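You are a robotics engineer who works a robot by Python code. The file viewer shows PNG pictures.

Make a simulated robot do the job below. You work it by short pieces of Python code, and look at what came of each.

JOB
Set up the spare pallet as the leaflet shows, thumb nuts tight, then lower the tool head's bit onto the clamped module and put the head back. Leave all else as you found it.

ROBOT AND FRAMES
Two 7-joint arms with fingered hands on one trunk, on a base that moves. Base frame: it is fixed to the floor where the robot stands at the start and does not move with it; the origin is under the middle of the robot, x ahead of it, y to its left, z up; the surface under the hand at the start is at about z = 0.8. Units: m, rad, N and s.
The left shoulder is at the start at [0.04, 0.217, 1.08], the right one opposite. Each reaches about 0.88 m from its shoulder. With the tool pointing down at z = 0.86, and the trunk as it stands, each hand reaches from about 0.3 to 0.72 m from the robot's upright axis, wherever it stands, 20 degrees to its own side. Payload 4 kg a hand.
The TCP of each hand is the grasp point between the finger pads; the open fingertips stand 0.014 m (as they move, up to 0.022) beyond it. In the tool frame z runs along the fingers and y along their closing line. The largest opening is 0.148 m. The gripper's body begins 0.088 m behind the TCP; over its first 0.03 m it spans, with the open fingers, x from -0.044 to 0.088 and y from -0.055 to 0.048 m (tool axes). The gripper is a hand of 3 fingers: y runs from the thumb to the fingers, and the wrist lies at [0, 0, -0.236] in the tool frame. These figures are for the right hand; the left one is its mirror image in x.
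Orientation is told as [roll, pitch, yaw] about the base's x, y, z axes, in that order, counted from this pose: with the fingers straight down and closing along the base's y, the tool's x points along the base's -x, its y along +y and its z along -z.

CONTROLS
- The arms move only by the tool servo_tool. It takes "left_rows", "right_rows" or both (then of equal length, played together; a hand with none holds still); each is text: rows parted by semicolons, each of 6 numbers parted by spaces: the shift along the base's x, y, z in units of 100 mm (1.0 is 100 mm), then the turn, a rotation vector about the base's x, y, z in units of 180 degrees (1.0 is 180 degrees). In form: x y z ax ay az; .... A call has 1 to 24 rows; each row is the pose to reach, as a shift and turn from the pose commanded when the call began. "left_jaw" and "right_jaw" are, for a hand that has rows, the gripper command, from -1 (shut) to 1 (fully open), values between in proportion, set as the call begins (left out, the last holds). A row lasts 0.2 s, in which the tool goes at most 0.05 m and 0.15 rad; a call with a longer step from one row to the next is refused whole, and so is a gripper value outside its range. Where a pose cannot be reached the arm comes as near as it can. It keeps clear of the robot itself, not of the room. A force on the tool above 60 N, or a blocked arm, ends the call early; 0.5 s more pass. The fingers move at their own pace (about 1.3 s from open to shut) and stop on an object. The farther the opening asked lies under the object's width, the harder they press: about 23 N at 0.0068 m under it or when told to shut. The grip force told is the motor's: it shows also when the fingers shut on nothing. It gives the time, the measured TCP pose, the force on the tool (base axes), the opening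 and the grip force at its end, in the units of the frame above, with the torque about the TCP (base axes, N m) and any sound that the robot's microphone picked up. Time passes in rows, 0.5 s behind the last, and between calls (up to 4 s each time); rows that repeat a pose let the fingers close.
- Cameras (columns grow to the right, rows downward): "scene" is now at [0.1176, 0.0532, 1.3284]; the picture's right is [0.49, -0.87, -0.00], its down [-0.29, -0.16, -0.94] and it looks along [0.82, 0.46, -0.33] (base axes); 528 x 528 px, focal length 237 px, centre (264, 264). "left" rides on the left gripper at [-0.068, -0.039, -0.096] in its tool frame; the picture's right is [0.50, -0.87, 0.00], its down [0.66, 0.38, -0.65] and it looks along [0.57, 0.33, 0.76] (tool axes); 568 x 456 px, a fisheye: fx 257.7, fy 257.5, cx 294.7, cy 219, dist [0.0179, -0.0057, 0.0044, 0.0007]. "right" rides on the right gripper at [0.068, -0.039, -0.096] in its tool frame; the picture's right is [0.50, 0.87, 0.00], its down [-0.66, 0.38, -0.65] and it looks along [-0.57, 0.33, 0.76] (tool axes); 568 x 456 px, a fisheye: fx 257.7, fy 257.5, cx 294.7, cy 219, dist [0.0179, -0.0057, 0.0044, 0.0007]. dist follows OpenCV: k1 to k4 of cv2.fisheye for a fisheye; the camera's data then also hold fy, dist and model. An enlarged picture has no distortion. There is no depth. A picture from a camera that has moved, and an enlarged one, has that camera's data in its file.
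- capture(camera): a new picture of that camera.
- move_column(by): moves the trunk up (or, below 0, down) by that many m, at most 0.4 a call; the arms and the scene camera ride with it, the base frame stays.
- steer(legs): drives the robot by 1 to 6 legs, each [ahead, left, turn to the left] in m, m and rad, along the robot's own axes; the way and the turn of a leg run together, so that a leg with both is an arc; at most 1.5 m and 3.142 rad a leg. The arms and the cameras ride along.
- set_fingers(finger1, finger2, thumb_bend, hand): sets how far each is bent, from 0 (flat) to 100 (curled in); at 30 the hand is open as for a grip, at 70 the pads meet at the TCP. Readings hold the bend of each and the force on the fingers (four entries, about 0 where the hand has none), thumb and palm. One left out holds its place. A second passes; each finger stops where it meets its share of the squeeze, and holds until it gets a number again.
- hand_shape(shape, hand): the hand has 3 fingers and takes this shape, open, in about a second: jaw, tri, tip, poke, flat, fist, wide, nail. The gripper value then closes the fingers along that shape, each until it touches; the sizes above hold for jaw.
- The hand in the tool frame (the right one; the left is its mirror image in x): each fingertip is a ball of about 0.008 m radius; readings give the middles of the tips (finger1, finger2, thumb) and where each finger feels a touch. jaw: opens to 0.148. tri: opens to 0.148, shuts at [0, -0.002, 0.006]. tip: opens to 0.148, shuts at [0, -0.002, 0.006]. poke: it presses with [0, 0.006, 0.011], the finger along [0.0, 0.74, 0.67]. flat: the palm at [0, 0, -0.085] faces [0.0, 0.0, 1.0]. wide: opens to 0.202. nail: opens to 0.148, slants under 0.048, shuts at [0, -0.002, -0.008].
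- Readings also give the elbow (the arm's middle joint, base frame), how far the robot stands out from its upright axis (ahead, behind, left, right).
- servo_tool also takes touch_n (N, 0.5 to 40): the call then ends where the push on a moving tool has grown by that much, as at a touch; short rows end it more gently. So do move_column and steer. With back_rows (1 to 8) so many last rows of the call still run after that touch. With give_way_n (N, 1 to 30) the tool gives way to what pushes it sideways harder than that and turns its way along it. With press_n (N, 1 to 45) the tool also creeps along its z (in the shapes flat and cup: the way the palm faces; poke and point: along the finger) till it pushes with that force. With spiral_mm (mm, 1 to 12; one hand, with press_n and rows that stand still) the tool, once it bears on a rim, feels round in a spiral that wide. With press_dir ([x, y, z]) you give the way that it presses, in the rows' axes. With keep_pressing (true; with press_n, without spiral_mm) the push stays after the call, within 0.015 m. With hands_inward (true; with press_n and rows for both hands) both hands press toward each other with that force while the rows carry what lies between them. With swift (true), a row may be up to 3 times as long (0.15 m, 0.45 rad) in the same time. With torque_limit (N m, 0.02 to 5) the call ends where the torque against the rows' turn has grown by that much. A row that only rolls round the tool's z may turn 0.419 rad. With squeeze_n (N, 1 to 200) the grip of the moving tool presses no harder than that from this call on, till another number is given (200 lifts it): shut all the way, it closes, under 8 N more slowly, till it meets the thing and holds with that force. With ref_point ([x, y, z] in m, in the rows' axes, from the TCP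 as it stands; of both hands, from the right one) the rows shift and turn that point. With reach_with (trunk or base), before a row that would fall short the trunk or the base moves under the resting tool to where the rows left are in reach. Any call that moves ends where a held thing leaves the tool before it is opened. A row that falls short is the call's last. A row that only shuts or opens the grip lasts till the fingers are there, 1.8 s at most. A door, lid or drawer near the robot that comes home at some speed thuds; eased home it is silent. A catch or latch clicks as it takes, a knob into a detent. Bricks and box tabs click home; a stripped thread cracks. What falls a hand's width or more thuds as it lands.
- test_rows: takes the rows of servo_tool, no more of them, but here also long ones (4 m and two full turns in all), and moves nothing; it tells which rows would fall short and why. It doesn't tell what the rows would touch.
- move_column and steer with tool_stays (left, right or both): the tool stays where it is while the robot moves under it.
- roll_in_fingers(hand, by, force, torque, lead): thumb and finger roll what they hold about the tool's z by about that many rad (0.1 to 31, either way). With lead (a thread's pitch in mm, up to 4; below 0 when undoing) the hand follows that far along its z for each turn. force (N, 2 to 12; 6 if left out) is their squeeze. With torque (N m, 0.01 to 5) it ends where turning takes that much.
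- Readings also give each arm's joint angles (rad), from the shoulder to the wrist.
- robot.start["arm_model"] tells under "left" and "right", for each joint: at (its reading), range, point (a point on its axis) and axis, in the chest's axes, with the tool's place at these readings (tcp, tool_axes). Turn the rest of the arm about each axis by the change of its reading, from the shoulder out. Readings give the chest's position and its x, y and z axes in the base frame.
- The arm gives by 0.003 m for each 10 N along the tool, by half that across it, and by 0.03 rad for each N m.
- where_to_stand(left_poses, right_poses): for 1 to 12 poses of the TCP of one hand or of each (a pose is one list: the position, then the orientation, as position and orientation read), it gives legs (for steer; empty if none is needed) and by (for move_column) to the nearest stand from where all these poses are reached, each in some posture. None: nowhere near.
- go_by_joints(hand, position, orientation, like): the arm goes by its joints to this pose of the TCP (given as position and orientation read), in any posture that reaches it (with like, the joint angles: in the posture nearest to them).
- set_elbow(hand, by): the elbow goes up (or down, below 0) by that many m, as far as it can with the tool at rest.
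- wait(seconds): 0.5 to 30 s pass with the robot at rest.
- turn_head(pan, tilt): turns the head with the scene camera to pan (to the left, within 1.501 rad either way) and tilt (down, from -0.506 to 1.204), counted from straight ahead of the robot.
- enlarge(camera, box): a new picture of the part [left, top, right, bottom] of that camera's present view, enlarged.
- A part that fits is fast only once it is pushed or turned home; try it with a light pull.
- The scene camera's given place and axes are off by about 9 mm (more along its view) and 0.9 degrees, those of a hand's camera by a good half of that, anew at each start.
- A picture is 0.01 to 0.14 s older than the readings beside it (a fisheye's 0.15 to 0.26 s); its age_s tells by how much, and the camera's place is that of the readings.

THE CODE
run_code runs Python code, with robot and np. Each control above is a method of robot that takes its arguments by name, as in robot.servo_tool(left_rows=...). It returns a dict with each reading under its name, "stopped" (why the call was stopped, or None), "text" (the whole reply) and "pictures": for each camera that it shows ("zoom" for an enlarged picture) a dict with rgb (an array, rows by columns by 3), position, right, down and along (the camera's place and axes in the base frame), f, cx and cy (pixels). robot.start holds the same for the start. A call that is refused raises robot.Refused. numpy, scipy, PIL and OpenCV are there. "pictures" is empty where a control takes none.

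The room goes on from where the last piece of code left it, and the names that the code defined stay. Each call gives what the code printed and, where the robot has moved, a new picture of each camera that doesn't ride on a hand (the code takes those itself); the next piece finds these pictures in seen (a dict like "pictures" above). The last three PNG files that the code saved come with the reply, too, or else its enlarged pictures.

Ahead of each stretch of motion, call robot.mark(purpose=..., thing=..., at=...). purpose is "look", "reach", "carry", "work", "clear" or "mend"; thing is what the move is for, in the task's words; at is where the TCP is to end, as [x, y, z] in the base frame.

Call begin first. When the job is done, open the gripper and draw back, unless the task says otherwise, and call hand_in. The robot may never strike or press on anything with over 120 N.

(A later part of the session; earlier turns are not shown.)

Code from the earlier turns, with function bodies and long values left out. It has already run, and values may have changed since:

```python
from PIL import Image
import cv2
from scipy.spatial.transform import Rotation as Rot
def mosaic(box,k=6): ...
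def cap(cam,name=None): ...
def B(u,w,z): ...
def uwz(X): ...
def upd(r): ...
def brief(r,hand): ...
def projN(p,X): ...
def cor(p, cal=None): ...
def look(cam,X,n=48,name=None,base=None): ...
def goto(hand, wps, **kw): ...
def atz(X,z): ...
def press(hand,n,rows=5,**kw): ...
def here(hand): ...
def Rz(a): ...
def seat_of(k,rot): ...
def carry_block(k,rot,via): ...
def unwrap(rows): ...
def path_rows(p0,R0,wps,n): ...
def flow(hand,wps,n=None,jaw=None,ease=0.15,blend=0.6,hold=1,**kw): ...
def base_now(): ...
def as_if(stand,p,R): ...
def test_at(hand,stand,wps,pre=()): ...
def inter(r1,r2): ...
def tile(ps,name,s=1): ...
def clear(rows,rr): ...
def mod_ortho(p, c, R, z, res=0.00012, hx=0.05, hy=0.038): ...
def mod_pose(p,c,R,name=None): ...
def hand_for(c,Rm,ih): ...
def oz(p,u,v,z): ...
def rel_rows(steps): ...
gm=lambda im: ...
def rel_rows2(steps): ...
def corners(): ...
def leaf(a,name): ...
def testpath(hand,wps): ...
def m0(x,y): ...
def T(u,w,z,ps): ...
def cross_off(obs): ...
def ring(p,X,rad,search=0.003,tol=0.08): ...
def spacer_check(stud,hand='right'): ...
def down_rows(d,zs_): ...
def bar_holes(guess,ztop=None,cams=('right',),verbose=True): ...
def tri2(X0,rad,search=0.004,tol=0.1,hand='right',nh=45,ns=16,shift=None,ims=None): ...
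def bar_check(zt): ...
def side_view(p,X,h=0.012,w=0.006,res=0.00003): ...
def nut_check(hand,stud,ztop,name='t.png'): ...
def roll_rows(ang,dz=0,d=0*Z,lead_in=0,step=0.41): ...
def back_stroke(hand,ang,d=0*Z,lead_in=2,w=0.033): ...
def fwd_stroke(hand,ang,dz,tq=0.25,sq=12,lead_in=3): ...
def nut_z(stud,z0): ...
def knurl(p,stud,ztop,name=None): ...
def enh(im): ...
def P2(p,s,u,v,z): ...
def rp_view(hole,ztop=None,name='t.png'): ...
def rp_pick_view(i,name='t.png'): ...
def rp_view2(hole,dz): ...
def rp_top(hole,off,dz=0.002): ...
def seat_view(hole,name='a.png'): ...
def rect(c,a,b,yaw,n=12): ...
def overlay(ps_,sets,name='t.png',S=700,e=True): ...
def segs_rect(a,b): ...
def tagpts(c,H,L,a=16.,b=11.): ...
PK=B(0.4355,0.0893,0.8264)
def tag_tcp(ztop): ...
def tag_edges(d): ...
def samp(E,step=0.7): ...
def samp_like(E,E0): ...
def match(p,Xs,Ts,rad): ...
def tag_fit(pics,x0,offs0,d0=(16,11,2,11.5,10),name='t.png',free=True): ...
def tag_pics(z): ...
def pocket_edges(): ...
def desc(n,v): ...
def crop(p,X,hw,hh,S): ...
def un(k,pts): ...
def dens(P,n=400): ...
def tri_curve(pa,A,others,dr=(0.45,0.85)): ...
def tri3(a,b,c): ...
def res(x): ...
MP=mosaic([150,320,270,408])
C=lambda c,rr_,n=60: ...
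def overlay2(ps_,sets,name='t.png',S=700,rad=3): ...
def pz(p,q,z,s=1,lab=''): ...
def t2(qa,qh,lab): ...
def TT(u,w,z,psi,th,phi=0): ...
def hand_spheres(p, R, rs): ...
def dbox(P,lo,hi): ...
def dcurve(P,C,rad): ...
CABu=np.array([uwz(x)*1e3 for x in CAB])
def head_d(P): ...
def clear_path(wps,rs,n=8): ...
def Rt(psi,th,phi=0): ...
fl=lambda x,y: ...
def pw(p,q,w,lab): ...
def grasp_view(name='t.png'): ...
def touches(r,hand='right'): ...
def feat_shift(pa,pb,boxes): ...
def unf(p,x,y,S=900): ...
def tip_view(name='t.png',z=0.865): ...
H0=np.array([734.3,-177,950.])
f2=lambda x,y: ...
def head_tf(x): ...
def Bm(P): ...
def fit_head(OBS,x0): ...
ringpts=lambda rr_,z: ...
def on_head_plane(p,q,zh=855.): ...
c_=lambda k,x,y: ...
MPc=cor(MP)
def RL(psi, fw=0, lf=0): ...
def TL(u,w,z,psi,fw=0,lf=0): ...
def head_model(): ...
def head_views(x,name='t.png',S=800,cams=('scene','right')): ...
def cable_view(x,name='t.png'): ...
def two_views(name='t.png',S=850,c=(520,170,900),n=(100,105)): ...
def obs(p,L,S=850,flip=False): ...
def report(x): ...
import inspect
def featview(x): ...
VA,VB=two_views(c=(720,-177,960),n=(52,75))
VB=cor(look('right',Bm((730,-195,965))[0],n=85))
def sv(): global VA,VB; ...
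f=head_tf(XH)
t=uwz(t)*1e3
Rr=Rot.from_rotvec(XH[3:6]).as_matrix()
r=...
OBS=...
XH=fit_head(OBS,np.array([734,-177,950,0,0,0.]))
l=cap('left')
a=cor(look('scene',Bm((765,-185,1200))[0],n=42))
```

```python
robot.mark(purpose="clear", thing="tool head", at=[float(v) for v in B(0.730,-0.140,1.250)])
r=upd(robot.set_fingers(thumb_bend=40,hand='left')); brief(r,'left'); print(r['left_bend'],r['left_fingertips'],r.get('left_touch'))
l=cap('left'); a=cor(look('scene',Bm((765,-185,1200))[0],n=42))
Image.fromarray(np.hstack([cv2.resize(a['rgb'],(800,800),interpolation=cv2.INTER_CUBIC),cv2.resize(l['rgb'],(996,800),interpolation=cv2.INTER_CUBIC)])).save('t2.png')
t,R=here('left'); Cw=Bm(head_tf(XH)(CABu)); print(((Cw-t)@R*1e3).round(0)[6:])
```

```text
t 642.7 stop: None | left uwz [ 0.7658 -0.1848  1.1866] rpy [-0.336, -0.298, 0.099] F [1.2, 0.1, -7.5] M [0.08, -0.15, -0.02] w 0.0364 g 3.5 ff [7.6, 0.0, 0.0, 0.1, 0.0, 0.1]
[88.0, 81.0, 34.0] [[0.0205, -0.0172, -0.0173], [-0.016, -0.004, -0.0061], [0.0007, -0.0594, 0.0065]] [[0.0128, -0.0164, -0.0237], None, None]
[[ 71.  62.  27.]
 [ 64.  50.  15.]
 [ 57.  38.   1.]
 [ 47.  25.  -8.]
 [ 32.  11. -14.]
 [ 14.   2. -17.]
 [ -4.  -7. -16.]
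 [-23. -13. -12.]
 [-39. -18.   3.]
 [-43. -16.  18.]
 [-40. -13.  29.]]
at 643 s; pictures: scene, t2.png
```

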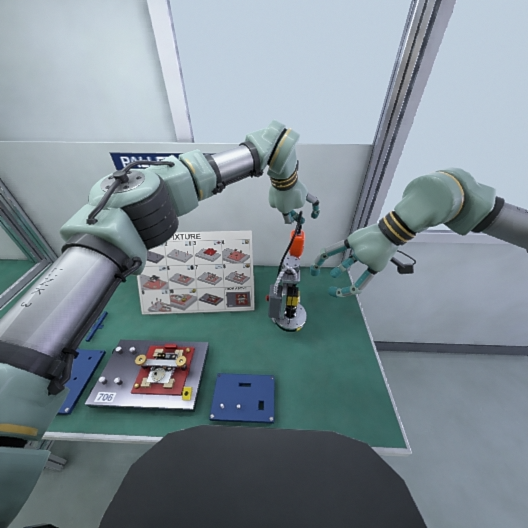

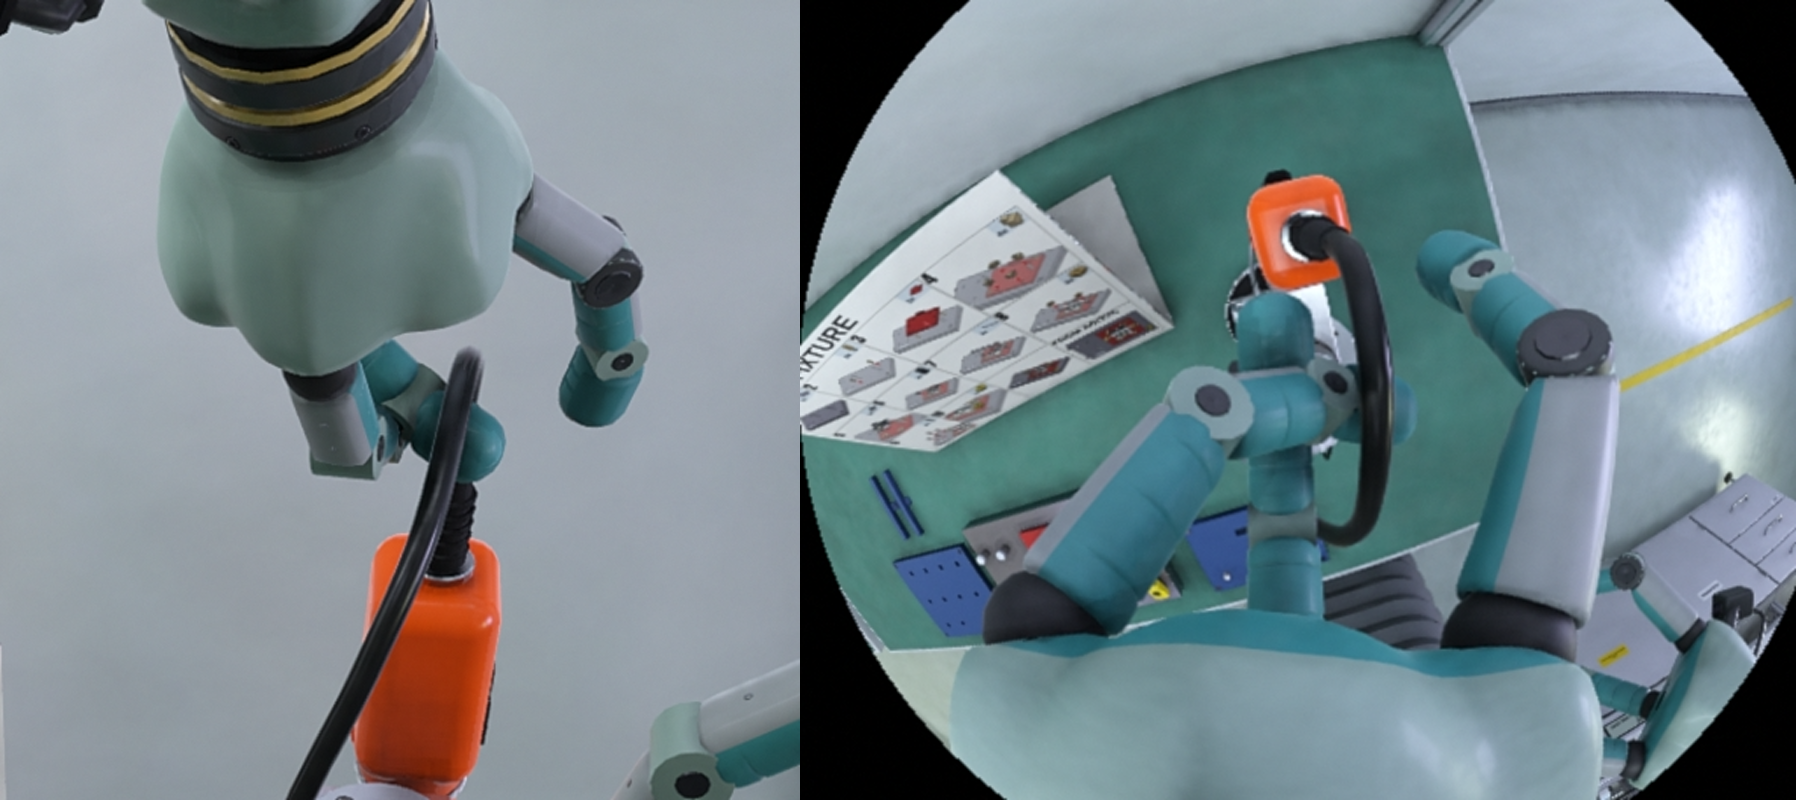

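```python
r=upd(robot.set_fingers(finger1=70,finger2=73,thumb_bend=34,hand='left')); brief(r,'left'); print(r['left_bend'],r['left_fingertips'],r.get('left_touch'))
l=cap('left'); a=cor(look('scene',Bm((765,-185,1200))[0],n=42))
Image.fromarray(np.hstack([cv2.resize(a['rgb'],(800,800),interpolation=cv2.INTER_CUBIC),cv2.resize(l['rgb'],(996,800),interpolation=cv2.INTER_CUBIC)])).save('t2.png')
sv()
```

```text
t 644.1 stop: None | left uwz [ 0.7656 -0.1851  1.1888] rpy [-0.338, -0.298, 0.098] F [1.5, 1.8, -1.1] M [-0.03, -0.04, -0.09] w 0.0647 g 1.9 ff [0.1, 2.5, 0.1, 0.0, 0.0, 0.0]
[69.0, 76.0, 36.0] [[-0.009, 0.0019, 0.0068], [0.0, -0.0061, -0.0036], [0.0001, -0.0775, 0.0065]] [None, [0.0222, -0.0017, -0.0124], None]
at 645 s; pictures: scene, t2.png, t.png
```

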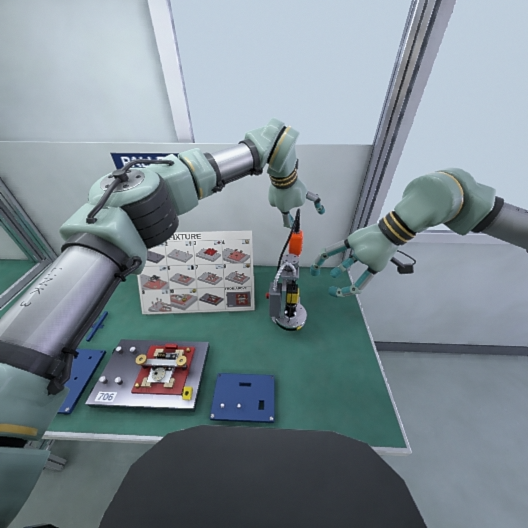

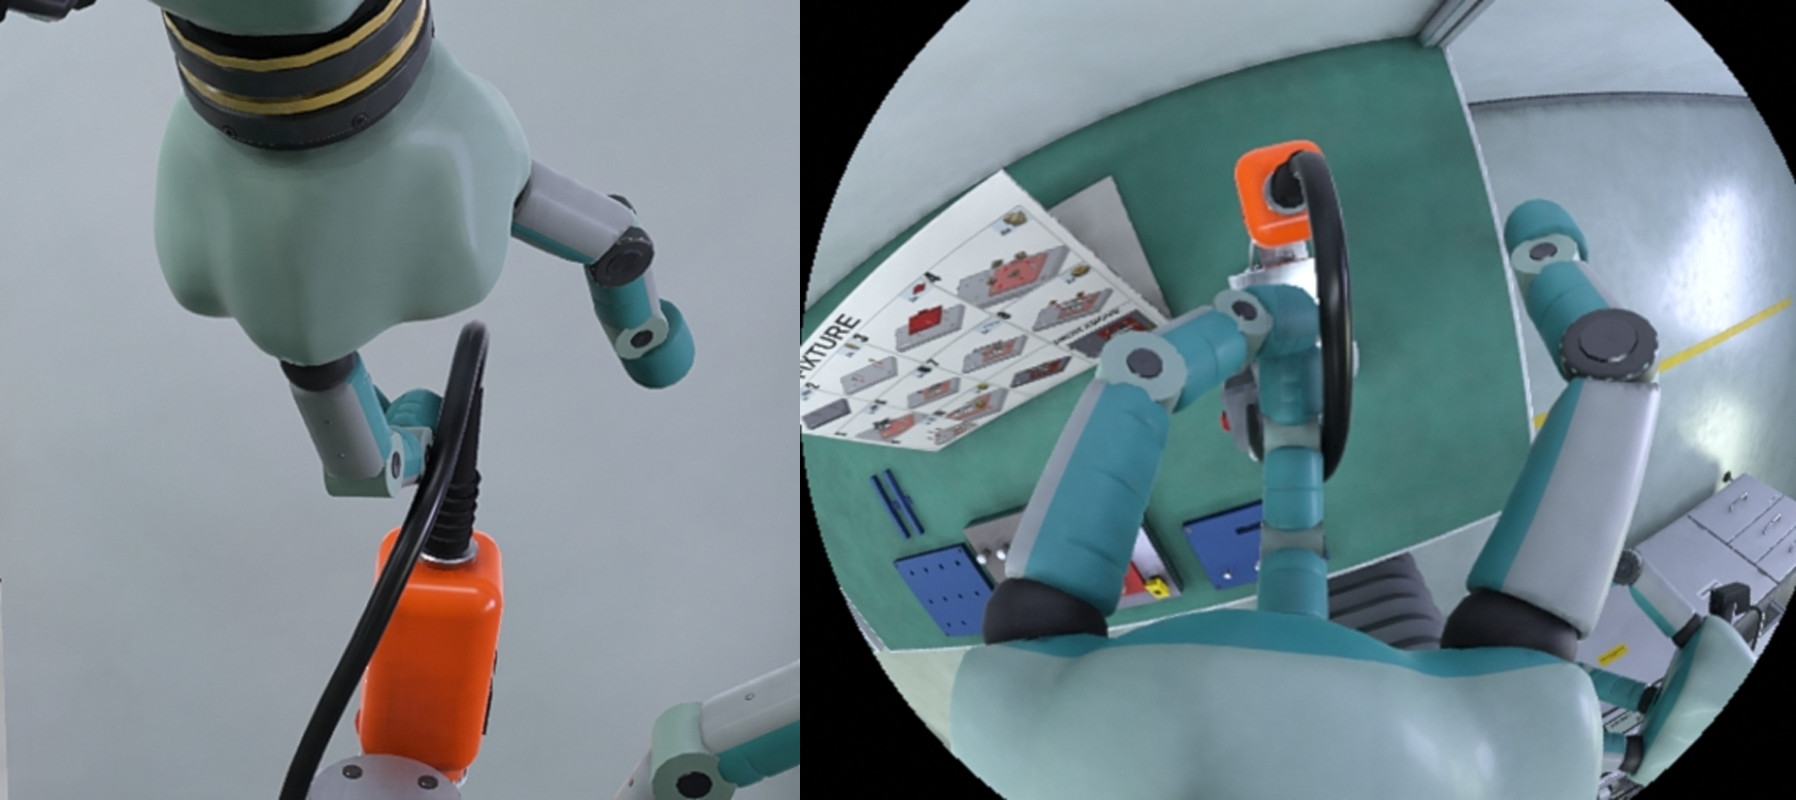

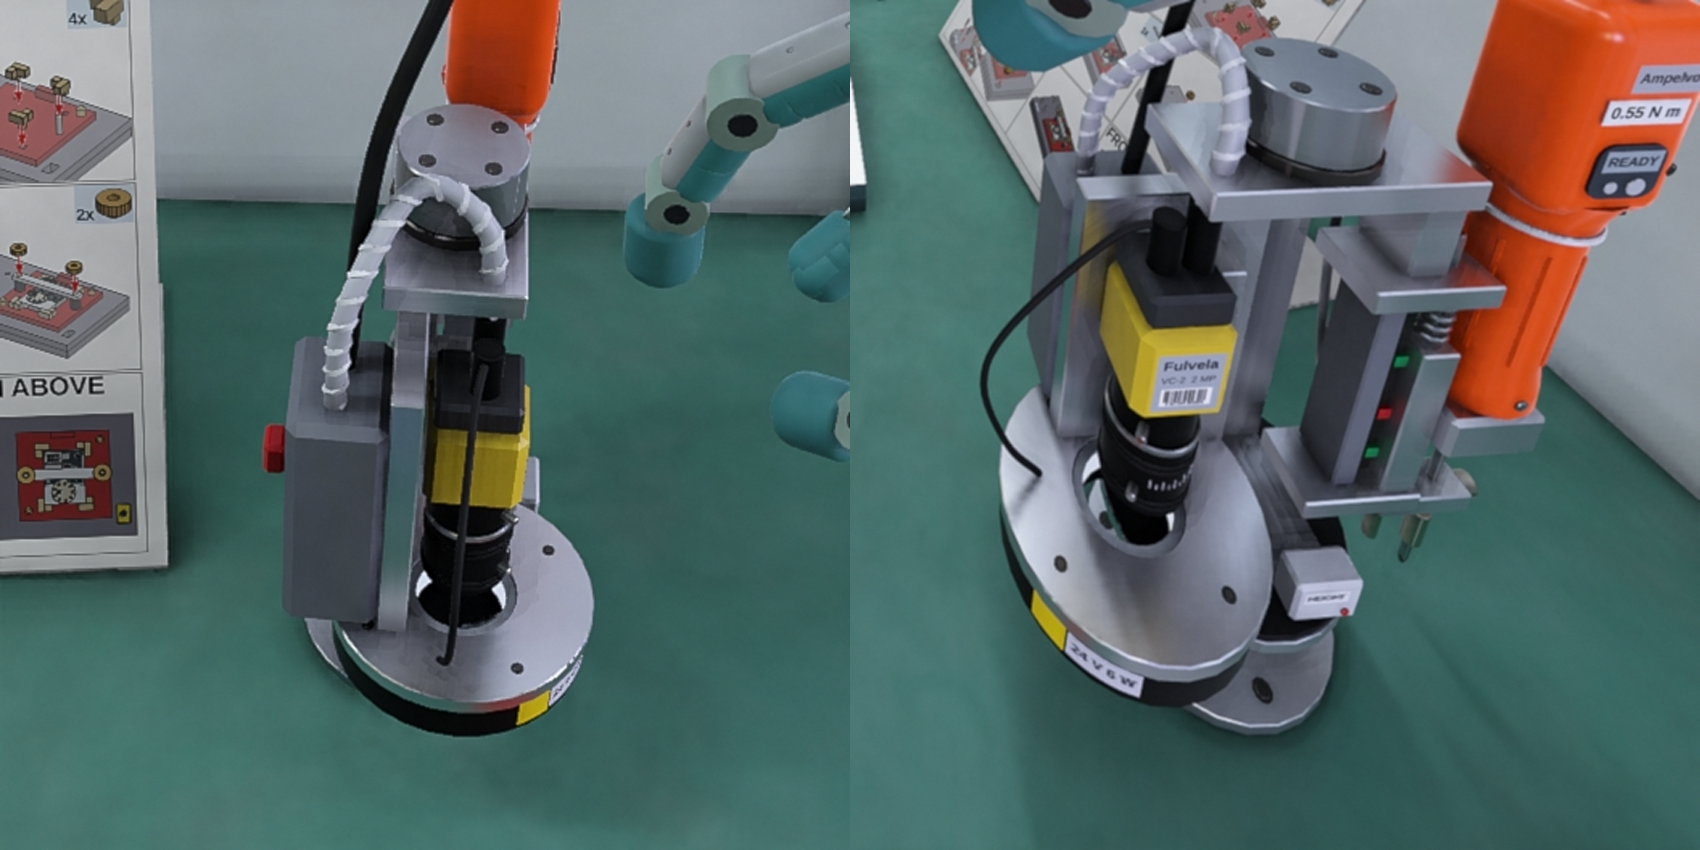

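```python
r=goto('left',[TL(763,-163,1189,15.5,22,14)+(0.003,),TL(760,-146,1191,15.5,22,14)+(0.006,)],hold=1)
print(r['left_bend'],r['left_fingertips'],r.get('left_touch'))
l=cap('left'); a=cor(look('scene',Bm((765,-185,1200))[0],n=42))
Image.fromarray(np.hstack([cv2.resize(a['rgb'],(800,800),interpolation=cv2.INTER_CUBIC),cv2.resize(l['rgb'],(996,800),interpolation=cv2.INTER_CUBIC)])).save('t2.png')
sv()
```

```text
t 647.8 stop: None | left uwz [ 0.7593 -0.1454  1.1906] rpy [-0.338, -0.298, 0.098] F [0.0, 0.5, -0.3] M [0.03, 0.02, 0.0] w 0.0677 g 0.1 ff [0.0, 0.0, 0.1, 0.1, 0.0, 0.1]
    ["left joints allow a turn about the tool's z of: [2.094, -4.189]"]
   cam-tcp [ 759.3 -146.4 1190.3] [-0.3375 -0.2968  0.3208] aim [ 760. -146. 1191.]
[69.0, 72.0, 35.0] [[-0.0094, 0.0042, 0.0077], [0.0039, 0.0024, 0.0031], [0.0003, -0.0775, 0.0053]] None
at 648 s; pictures: scene, t2.png, t.png
```

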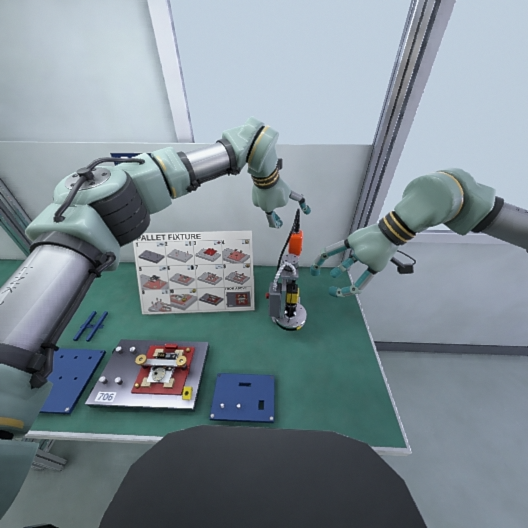

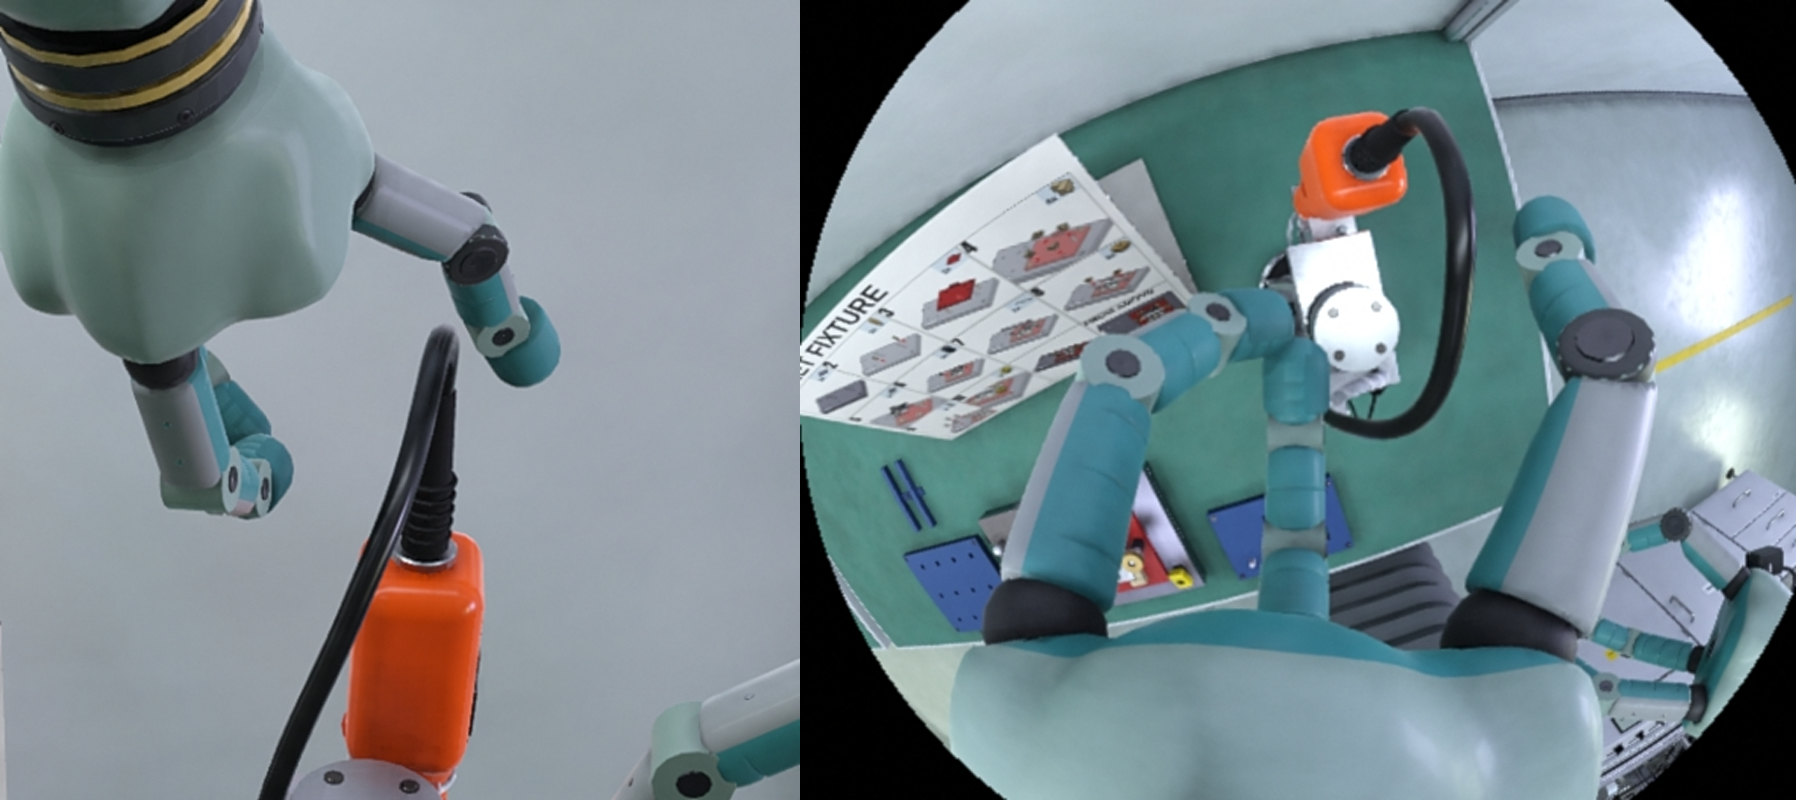

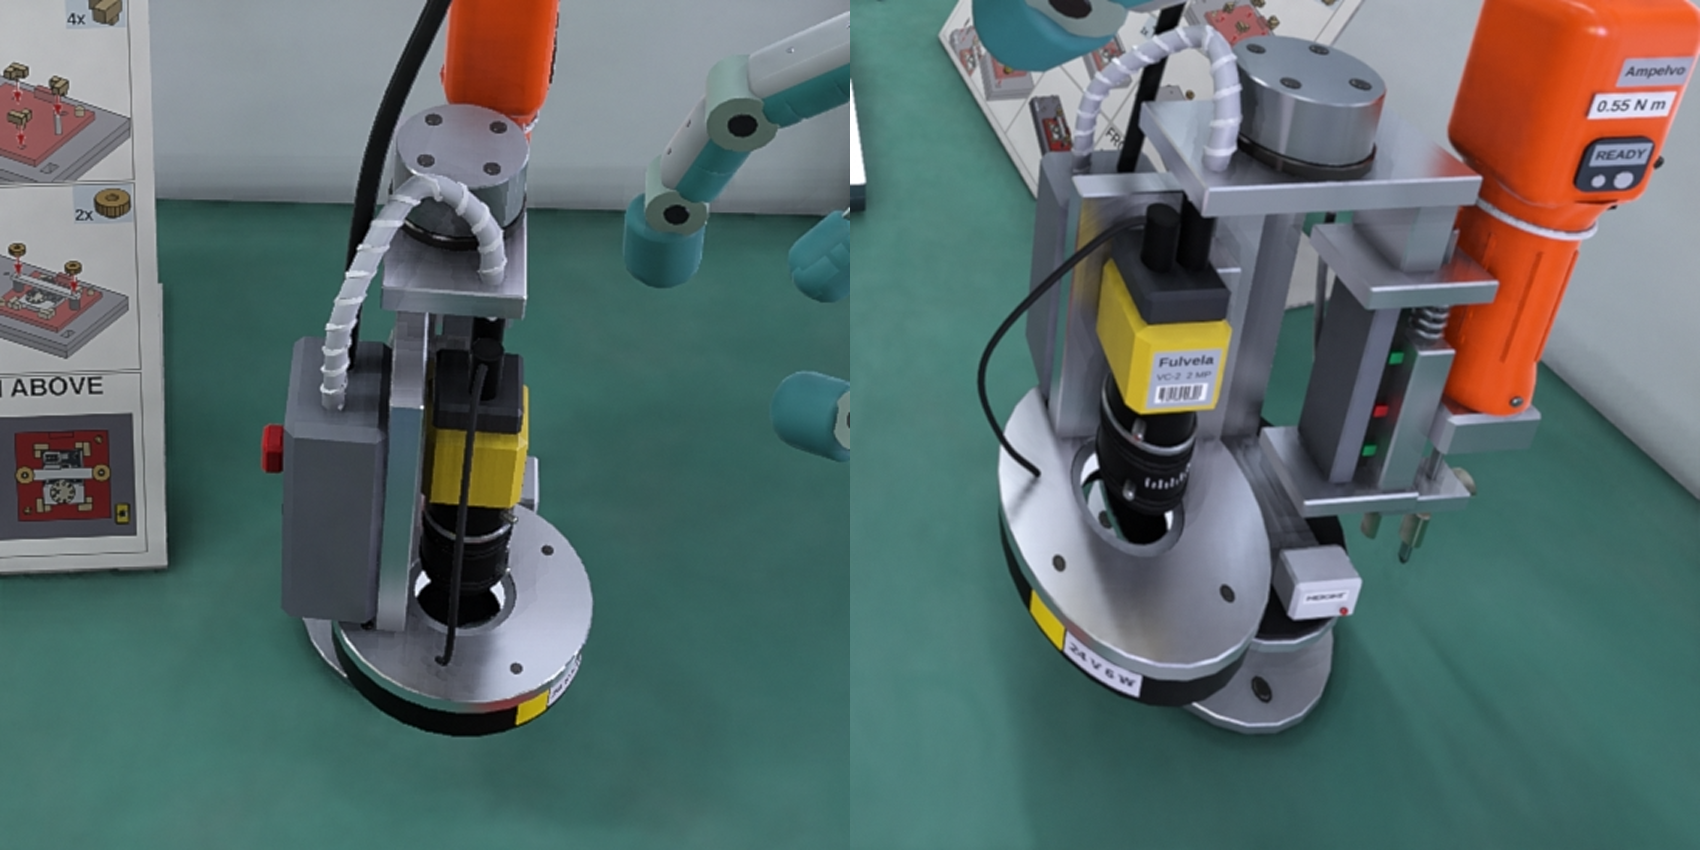

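```python
OBS=obs(VA,{'pFRt':(526,299),'pFRb':(525,316),'pFLt':(383,290),'sRing':(516,668),'cin':(439,659),'side':(423,409)})+obs(VB,{'pBRt':(1481,177),'pBRb':(1475,201),'pFRt':(1206,190),'pFRb':(1204,216),'sRing':(1059,562),'cin':(1037,473),'dscr':(1517,402),'pFLt':(1141,104)},flip=True)
XH=fit_head(OBS,np.array([734,-177,950,0,0,0.])); print(XH); report(XH)
o=head_views(XH,name='t3.png')
t,R=here('left'); Cw=Bm(head_tf(XH)(CABu)); print(((Cw-t)@R*1e3).round(0)[6:])
```

```text
res mm [ 0.6 -0.   0.2  0.9  0.  -0.8 -0.5  0.2 -0.9  0.1  1.2 -0.7  1.8  0.4  2.5  0.6 -0.8 -0.5 -0.3  0.  -0.5 -0.7 -0.2  0.7 -0.2 -3.1 -0.2  1.1]
[ 734.729  -181.8876  951.7593    0.0105   -0.0116   -0.0619]
axis [-0.01 -0.01  1.  ] alpha 89.1 down in head [-0.01 -0.01 -1.  ] head u [ 1.   -0.06  0.01]
{'bit': [821.0, -198.0, 822.0], 'gF': [731.0, -148.0, 857.0], 'gB': [754.0, -149.0, 857.0], 'fBL': [764.0, -161.0, 857.0], 'batBLb': [707.0, -121.0, 890.0], 'batFLb': [662.0, -120.0, 890.0], 'batBLt': [706.0, -122.0, 998.0], 'batFLt': [661.0, -121.0, 998.0], 'switch': [678.0, -109.0, 968.0], 'feeder': [822.0, -176.0, 875.0], 'com': [731.0, -181.0, 952.0]}
ring low [ 638. -225.  855.]
grip at head [ 749. -182. 1193.] off [-13. -43.   5.] bar dir [ 0.84 -0.2   0.51]
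[[ 75.  23.  44.]
 [ 68.  11.  33.]
 [ 62.  -1.  18.]
 [ 52. -15.   9.]
 [ 39. -30.   3.]
 [ 21. -41.  -0.]
 [  4. -51.   1.]
 [-14. -59.   6.]
 [-29. -64.  21.]
 [-33. -64.  36.]
 [-31. -60.  47.]]
at 648 s; pictures: t3.png
```

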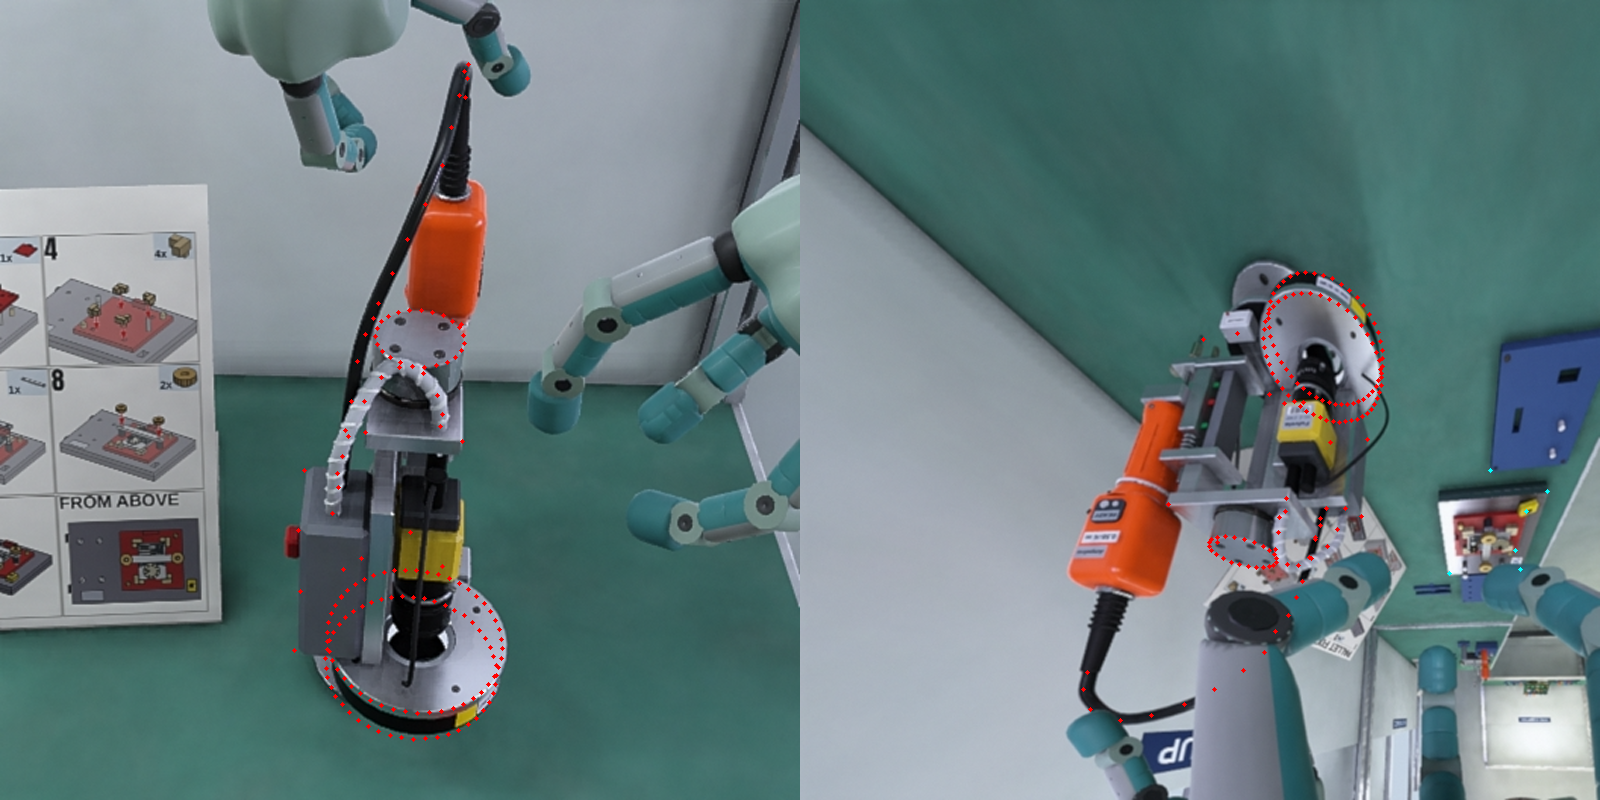

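```python
a=cor(look('scene',Bm((495,215,840))[0],n=66)); b=cor(look('scene',Bm((470,130,840))[0],n=36))
Image.fromarray(np.hstack([cv2.resize(a['rgb'],(900,900),interpolation=cv2.INTER_CUBIC),cv2.resize(b['rgb'],(900,900),interpolation=cv2.INTER_CUBIC)])).save('t.png')
print(type(MP), MP.keys() if isinstance(MP,dict) else len(MP)); print(type(MPc), MPc.keys() if isinstance(MPc,dict) else len(MPc))
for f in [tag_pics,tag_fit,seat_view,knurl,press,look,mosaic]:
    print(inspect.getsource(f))
```

```text
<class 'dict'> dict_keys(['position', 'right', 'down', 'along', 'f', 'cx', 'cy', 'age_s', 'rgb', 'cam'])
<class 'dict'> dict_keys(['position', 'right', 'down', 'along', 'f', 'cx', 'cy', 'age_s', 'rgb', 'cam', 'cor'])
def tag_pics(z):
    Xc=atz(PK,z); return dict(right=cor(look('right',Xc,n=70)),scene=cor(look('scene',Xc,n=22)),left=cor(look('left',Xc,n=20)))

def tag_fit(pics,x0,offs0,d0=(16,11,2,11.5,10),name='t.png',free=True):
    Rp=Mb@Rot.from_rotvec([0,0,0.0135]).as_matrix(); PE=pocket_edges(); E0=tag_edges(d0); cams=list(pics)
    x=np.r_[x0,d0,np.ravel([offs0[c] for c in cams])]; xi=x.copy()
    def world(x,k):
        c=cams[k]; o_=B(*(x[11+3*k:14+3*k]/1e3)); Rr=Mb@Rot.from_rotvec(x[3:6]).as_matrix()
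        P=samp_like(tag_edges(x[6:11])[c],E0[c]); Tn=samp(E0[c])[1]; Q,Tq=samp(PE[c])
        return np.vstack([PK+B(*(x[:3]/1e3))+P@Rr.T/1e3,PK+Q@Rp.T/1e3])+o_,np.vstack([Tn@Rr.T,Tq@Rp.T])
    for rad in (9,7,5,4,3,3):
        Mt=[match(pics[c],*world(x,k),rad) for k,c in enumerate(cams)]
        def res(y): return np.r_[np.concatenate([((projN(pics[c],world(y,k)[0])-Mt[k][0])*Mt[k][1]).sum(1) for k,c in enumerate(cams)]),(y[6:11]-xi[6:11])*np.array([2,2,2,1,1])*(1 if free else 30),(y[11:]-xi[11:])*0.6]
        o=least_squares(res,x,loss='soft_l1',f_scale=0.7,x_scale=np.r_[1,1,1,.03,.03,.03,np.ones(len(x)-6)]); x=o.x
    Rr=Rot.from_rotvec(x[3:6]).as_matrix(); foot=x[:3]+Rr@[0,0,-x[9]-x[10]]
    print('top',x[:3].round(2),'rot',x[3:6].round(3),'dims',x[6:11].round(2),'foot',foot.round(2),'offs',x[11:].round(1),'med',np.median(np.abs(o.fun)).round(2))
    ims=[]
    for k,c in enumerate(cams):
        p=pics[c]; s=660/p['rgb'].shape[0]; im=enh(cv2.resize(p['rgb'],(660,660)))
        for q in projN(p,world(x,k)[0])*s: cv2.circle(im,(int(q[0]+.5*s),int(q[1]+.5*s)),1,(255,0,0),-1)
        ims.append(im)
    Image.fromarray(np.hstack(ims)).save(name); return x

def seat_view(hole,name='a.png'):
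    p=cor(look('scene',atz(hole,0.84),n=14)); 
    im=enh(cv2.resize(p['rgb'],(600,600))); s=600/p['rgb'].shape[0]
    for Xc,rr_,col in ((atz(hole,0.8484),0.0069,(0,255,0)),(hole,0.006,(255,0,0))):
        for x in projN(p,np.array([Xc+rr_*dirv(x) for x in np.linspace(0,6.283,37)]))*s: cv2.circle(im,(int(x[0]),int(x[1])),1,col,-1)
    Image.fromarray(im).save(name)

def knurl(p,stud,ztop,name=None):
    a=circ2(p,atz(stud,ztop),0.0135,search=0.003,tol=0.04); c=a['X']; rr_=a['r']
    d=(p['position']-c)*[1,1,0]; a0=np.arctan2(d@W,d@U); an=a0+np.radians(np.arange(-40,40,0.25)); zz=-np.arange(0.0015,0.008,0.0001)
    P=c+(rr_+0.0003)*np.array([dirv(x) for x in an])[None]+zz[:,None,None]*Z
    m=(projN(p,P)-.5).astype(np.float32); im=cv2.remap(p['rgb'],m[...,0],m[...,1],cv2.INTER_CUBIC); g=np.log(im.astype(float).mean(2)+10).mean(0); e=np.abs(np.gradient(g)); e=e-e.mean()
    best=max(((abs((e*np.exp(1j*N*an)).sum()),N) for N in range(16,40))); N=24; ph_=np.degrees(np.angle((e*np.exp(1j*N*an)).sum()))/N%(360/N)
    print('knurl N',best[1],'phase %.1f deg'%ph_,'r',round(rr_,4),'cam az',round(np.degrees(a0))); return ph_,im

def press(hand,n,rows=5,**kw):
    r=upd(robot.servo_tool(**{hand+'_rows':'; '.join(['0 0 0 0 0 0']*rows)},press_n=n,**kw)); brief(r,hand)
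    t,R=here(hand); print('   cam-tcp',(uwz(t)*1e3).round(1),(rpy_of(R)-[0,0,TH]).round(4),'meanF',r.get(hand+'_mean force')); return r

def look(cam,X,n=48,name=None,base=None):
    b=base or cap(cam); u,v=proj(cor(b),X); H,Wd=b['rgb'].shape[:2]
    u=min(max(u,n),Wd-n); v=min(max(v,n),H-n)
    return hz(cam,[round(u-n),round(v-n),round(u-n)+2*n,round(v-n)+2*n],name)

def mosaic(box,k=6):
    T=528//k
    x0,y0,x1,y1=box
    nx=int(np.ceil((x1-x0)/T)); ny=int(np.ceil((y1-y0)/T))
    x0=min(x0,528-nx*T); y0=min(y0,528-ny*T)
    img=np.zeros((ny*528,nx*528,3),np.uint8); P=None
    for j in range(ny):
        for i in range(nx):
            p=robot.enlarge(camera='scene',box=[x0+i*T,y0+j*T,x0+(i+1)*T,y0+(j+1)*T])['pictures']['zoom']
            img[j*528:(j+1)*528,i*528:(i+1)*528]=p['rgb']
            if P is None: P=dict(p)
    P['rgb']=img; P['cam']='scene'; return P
at 648 s; pictures: t.png
```

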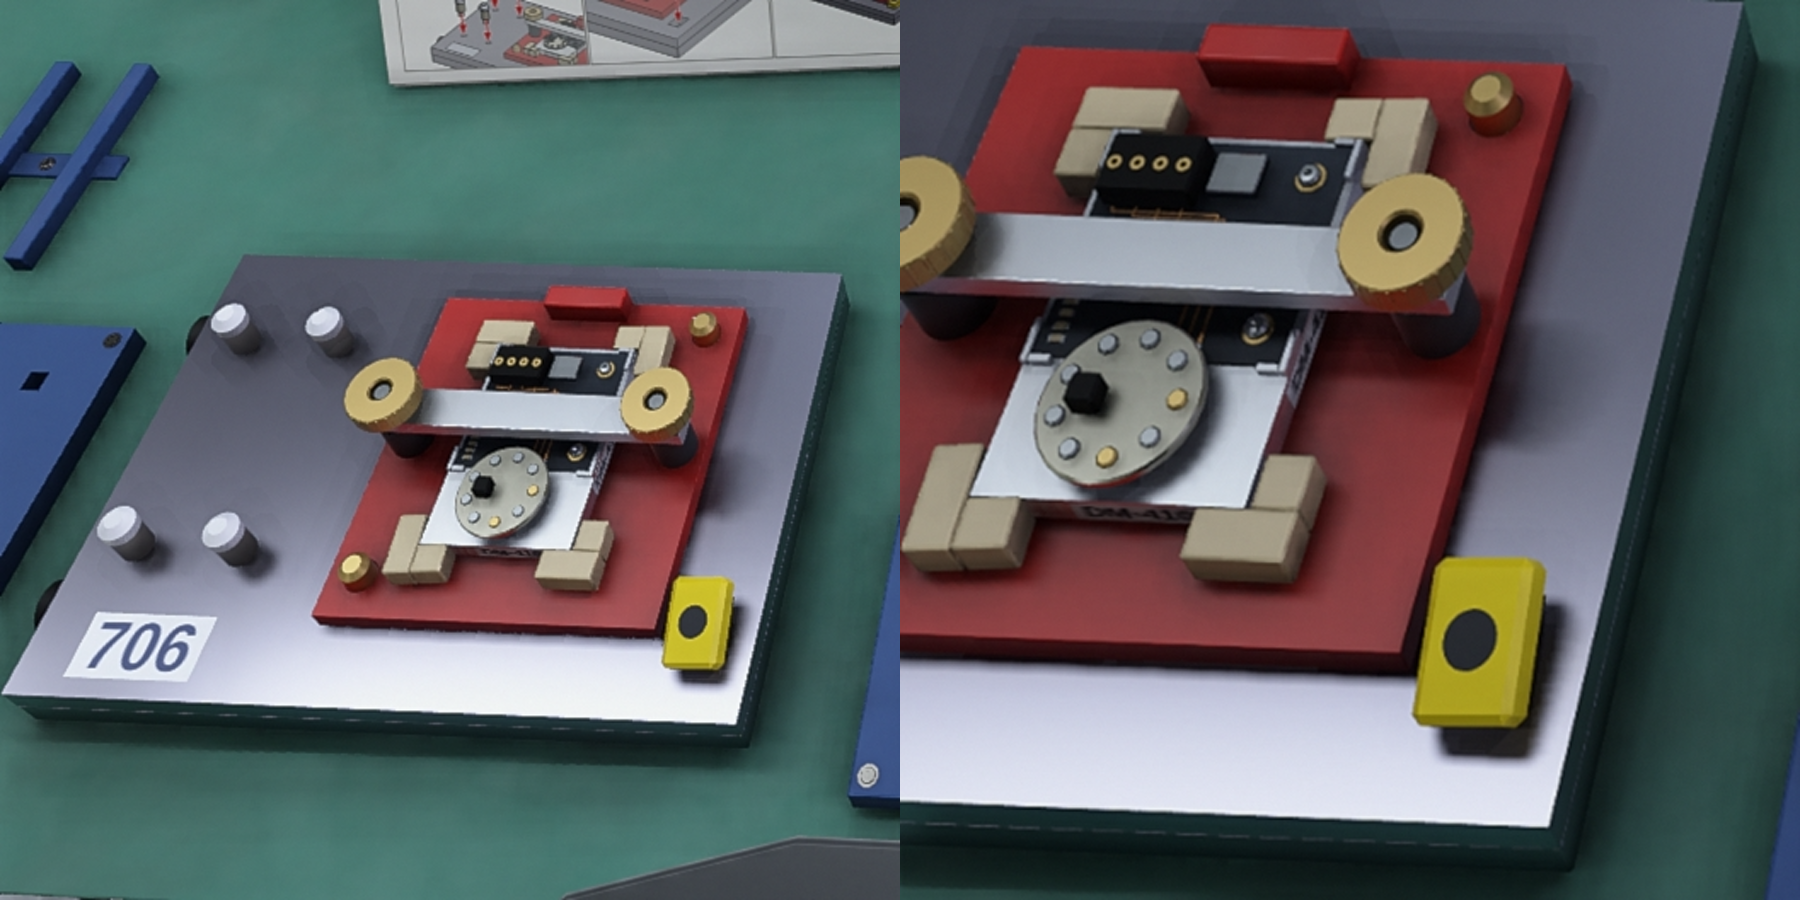

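```python
print(MPc['rgb'].shape,uwz(MPc['position'])*1e3,MPc['f']); 
q=projN(cor(cap('scene')),Bm([(398,69,826),(590,362,826),(398,362,826),(590,69,826)])); print(q)
MN=cor(mosaic([84,326,260,414])); print(MN['rgb'].shape,uwz(MN['position'])*1e3)
def ortho(p,z,box=(395,595,65,365),s=5):
    uu=np.arange(box[1],box[0],-1/s); ww=np.arange(box[3],box[2],-1/s)
    Wg,Ug=np.meshgrid(ww,uu); P=Bm(np.stack([Ug.ravel(),Wg.ravel(),np.full(Ug.size,z)],1)); m=(projN(p,P)-.5).astype(np.float32).reshape(*Ug.shape,2)
    return cv2.remap(p['rgb'],m[...,0],m[...,1],cv2.INTER_CUBIC)
Image.fromarray(MPc['rgb']).save('t2.png')
Image.fromarray(np.vstack([ortho(MPc,845,s=4),ortho(MN,845,s=4)])).save('t.png')
```

```text
(528, 1056, 3) [ 182.3908   18.4669 1482.5261] 1424.4
[[192.4593 409.5181]
 [120.7518 339.6343]
 [ 84.6455 403.5998]
 [208.8017 343.5259]]
(528, 1056, 3) [ 184.9739 -131.0162 1525.6141]
at 648 s; pictures: t2.png, t.png
```

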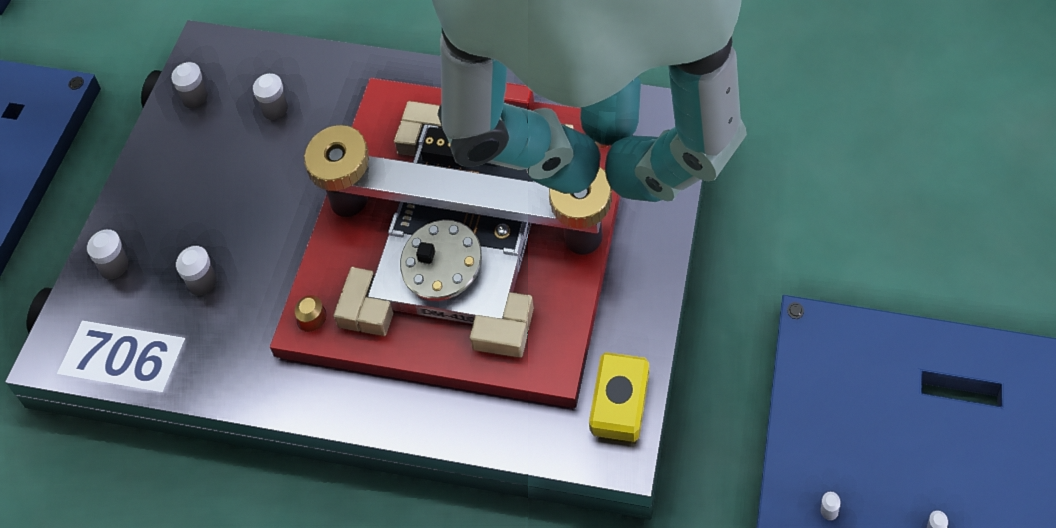

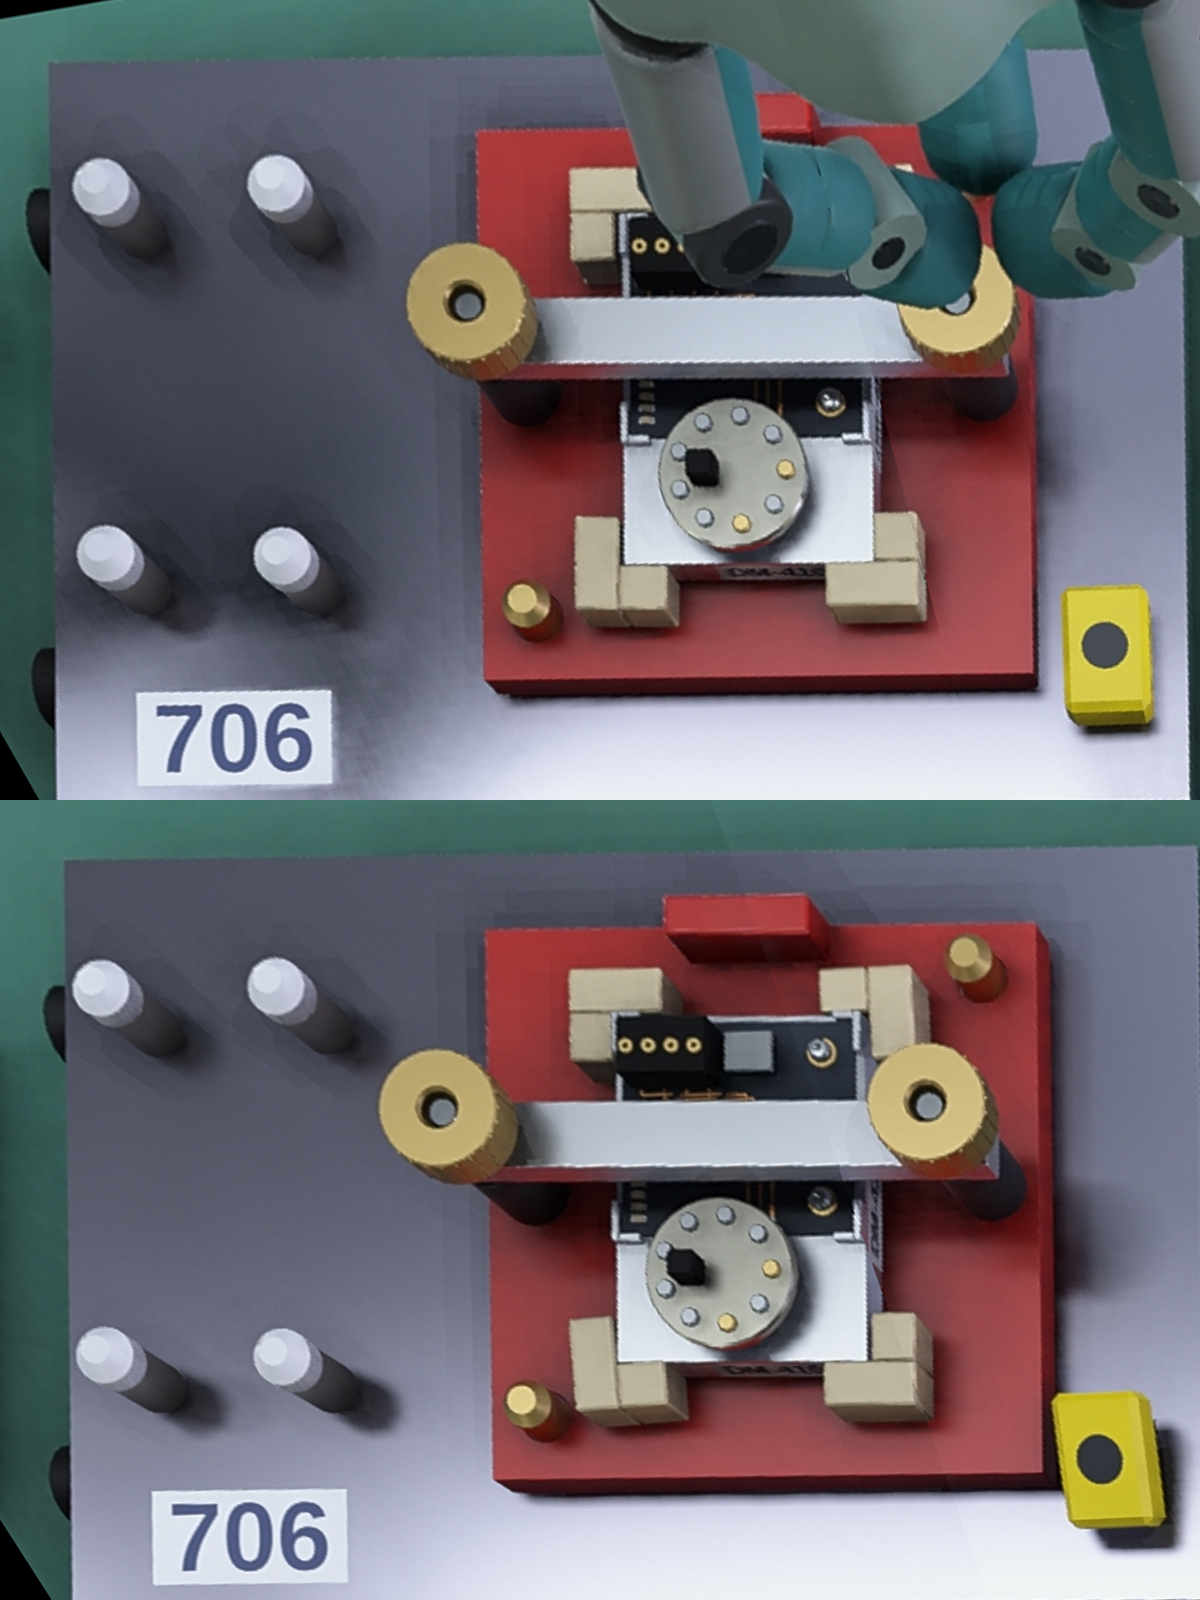

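```python
Xc=atz(PK,0.838)
pa=cor(look('scene',Xc,n=16)); pb=cor(look('right',Xc,n=20))
Image.fromarray(np.hstack([enh(cv2.resize(pa['rgb'],(800,800),interpolation=cv2.INTER_CUBIC)),enh(cv2.resize(np.ascontiguousarray(pb['rgb'][::-1,::-1]),(800,800),interpolation=cv2.INTER_CUBIC))])).save('t.png')
print(uwz(PK)*1e3, uwz(pb['position'])*1e3)
```

```text
[435.5  89.3 826.4] [ 554.3674 -378.1645 1201.5475]
at 648 s; pictures: t.png
```

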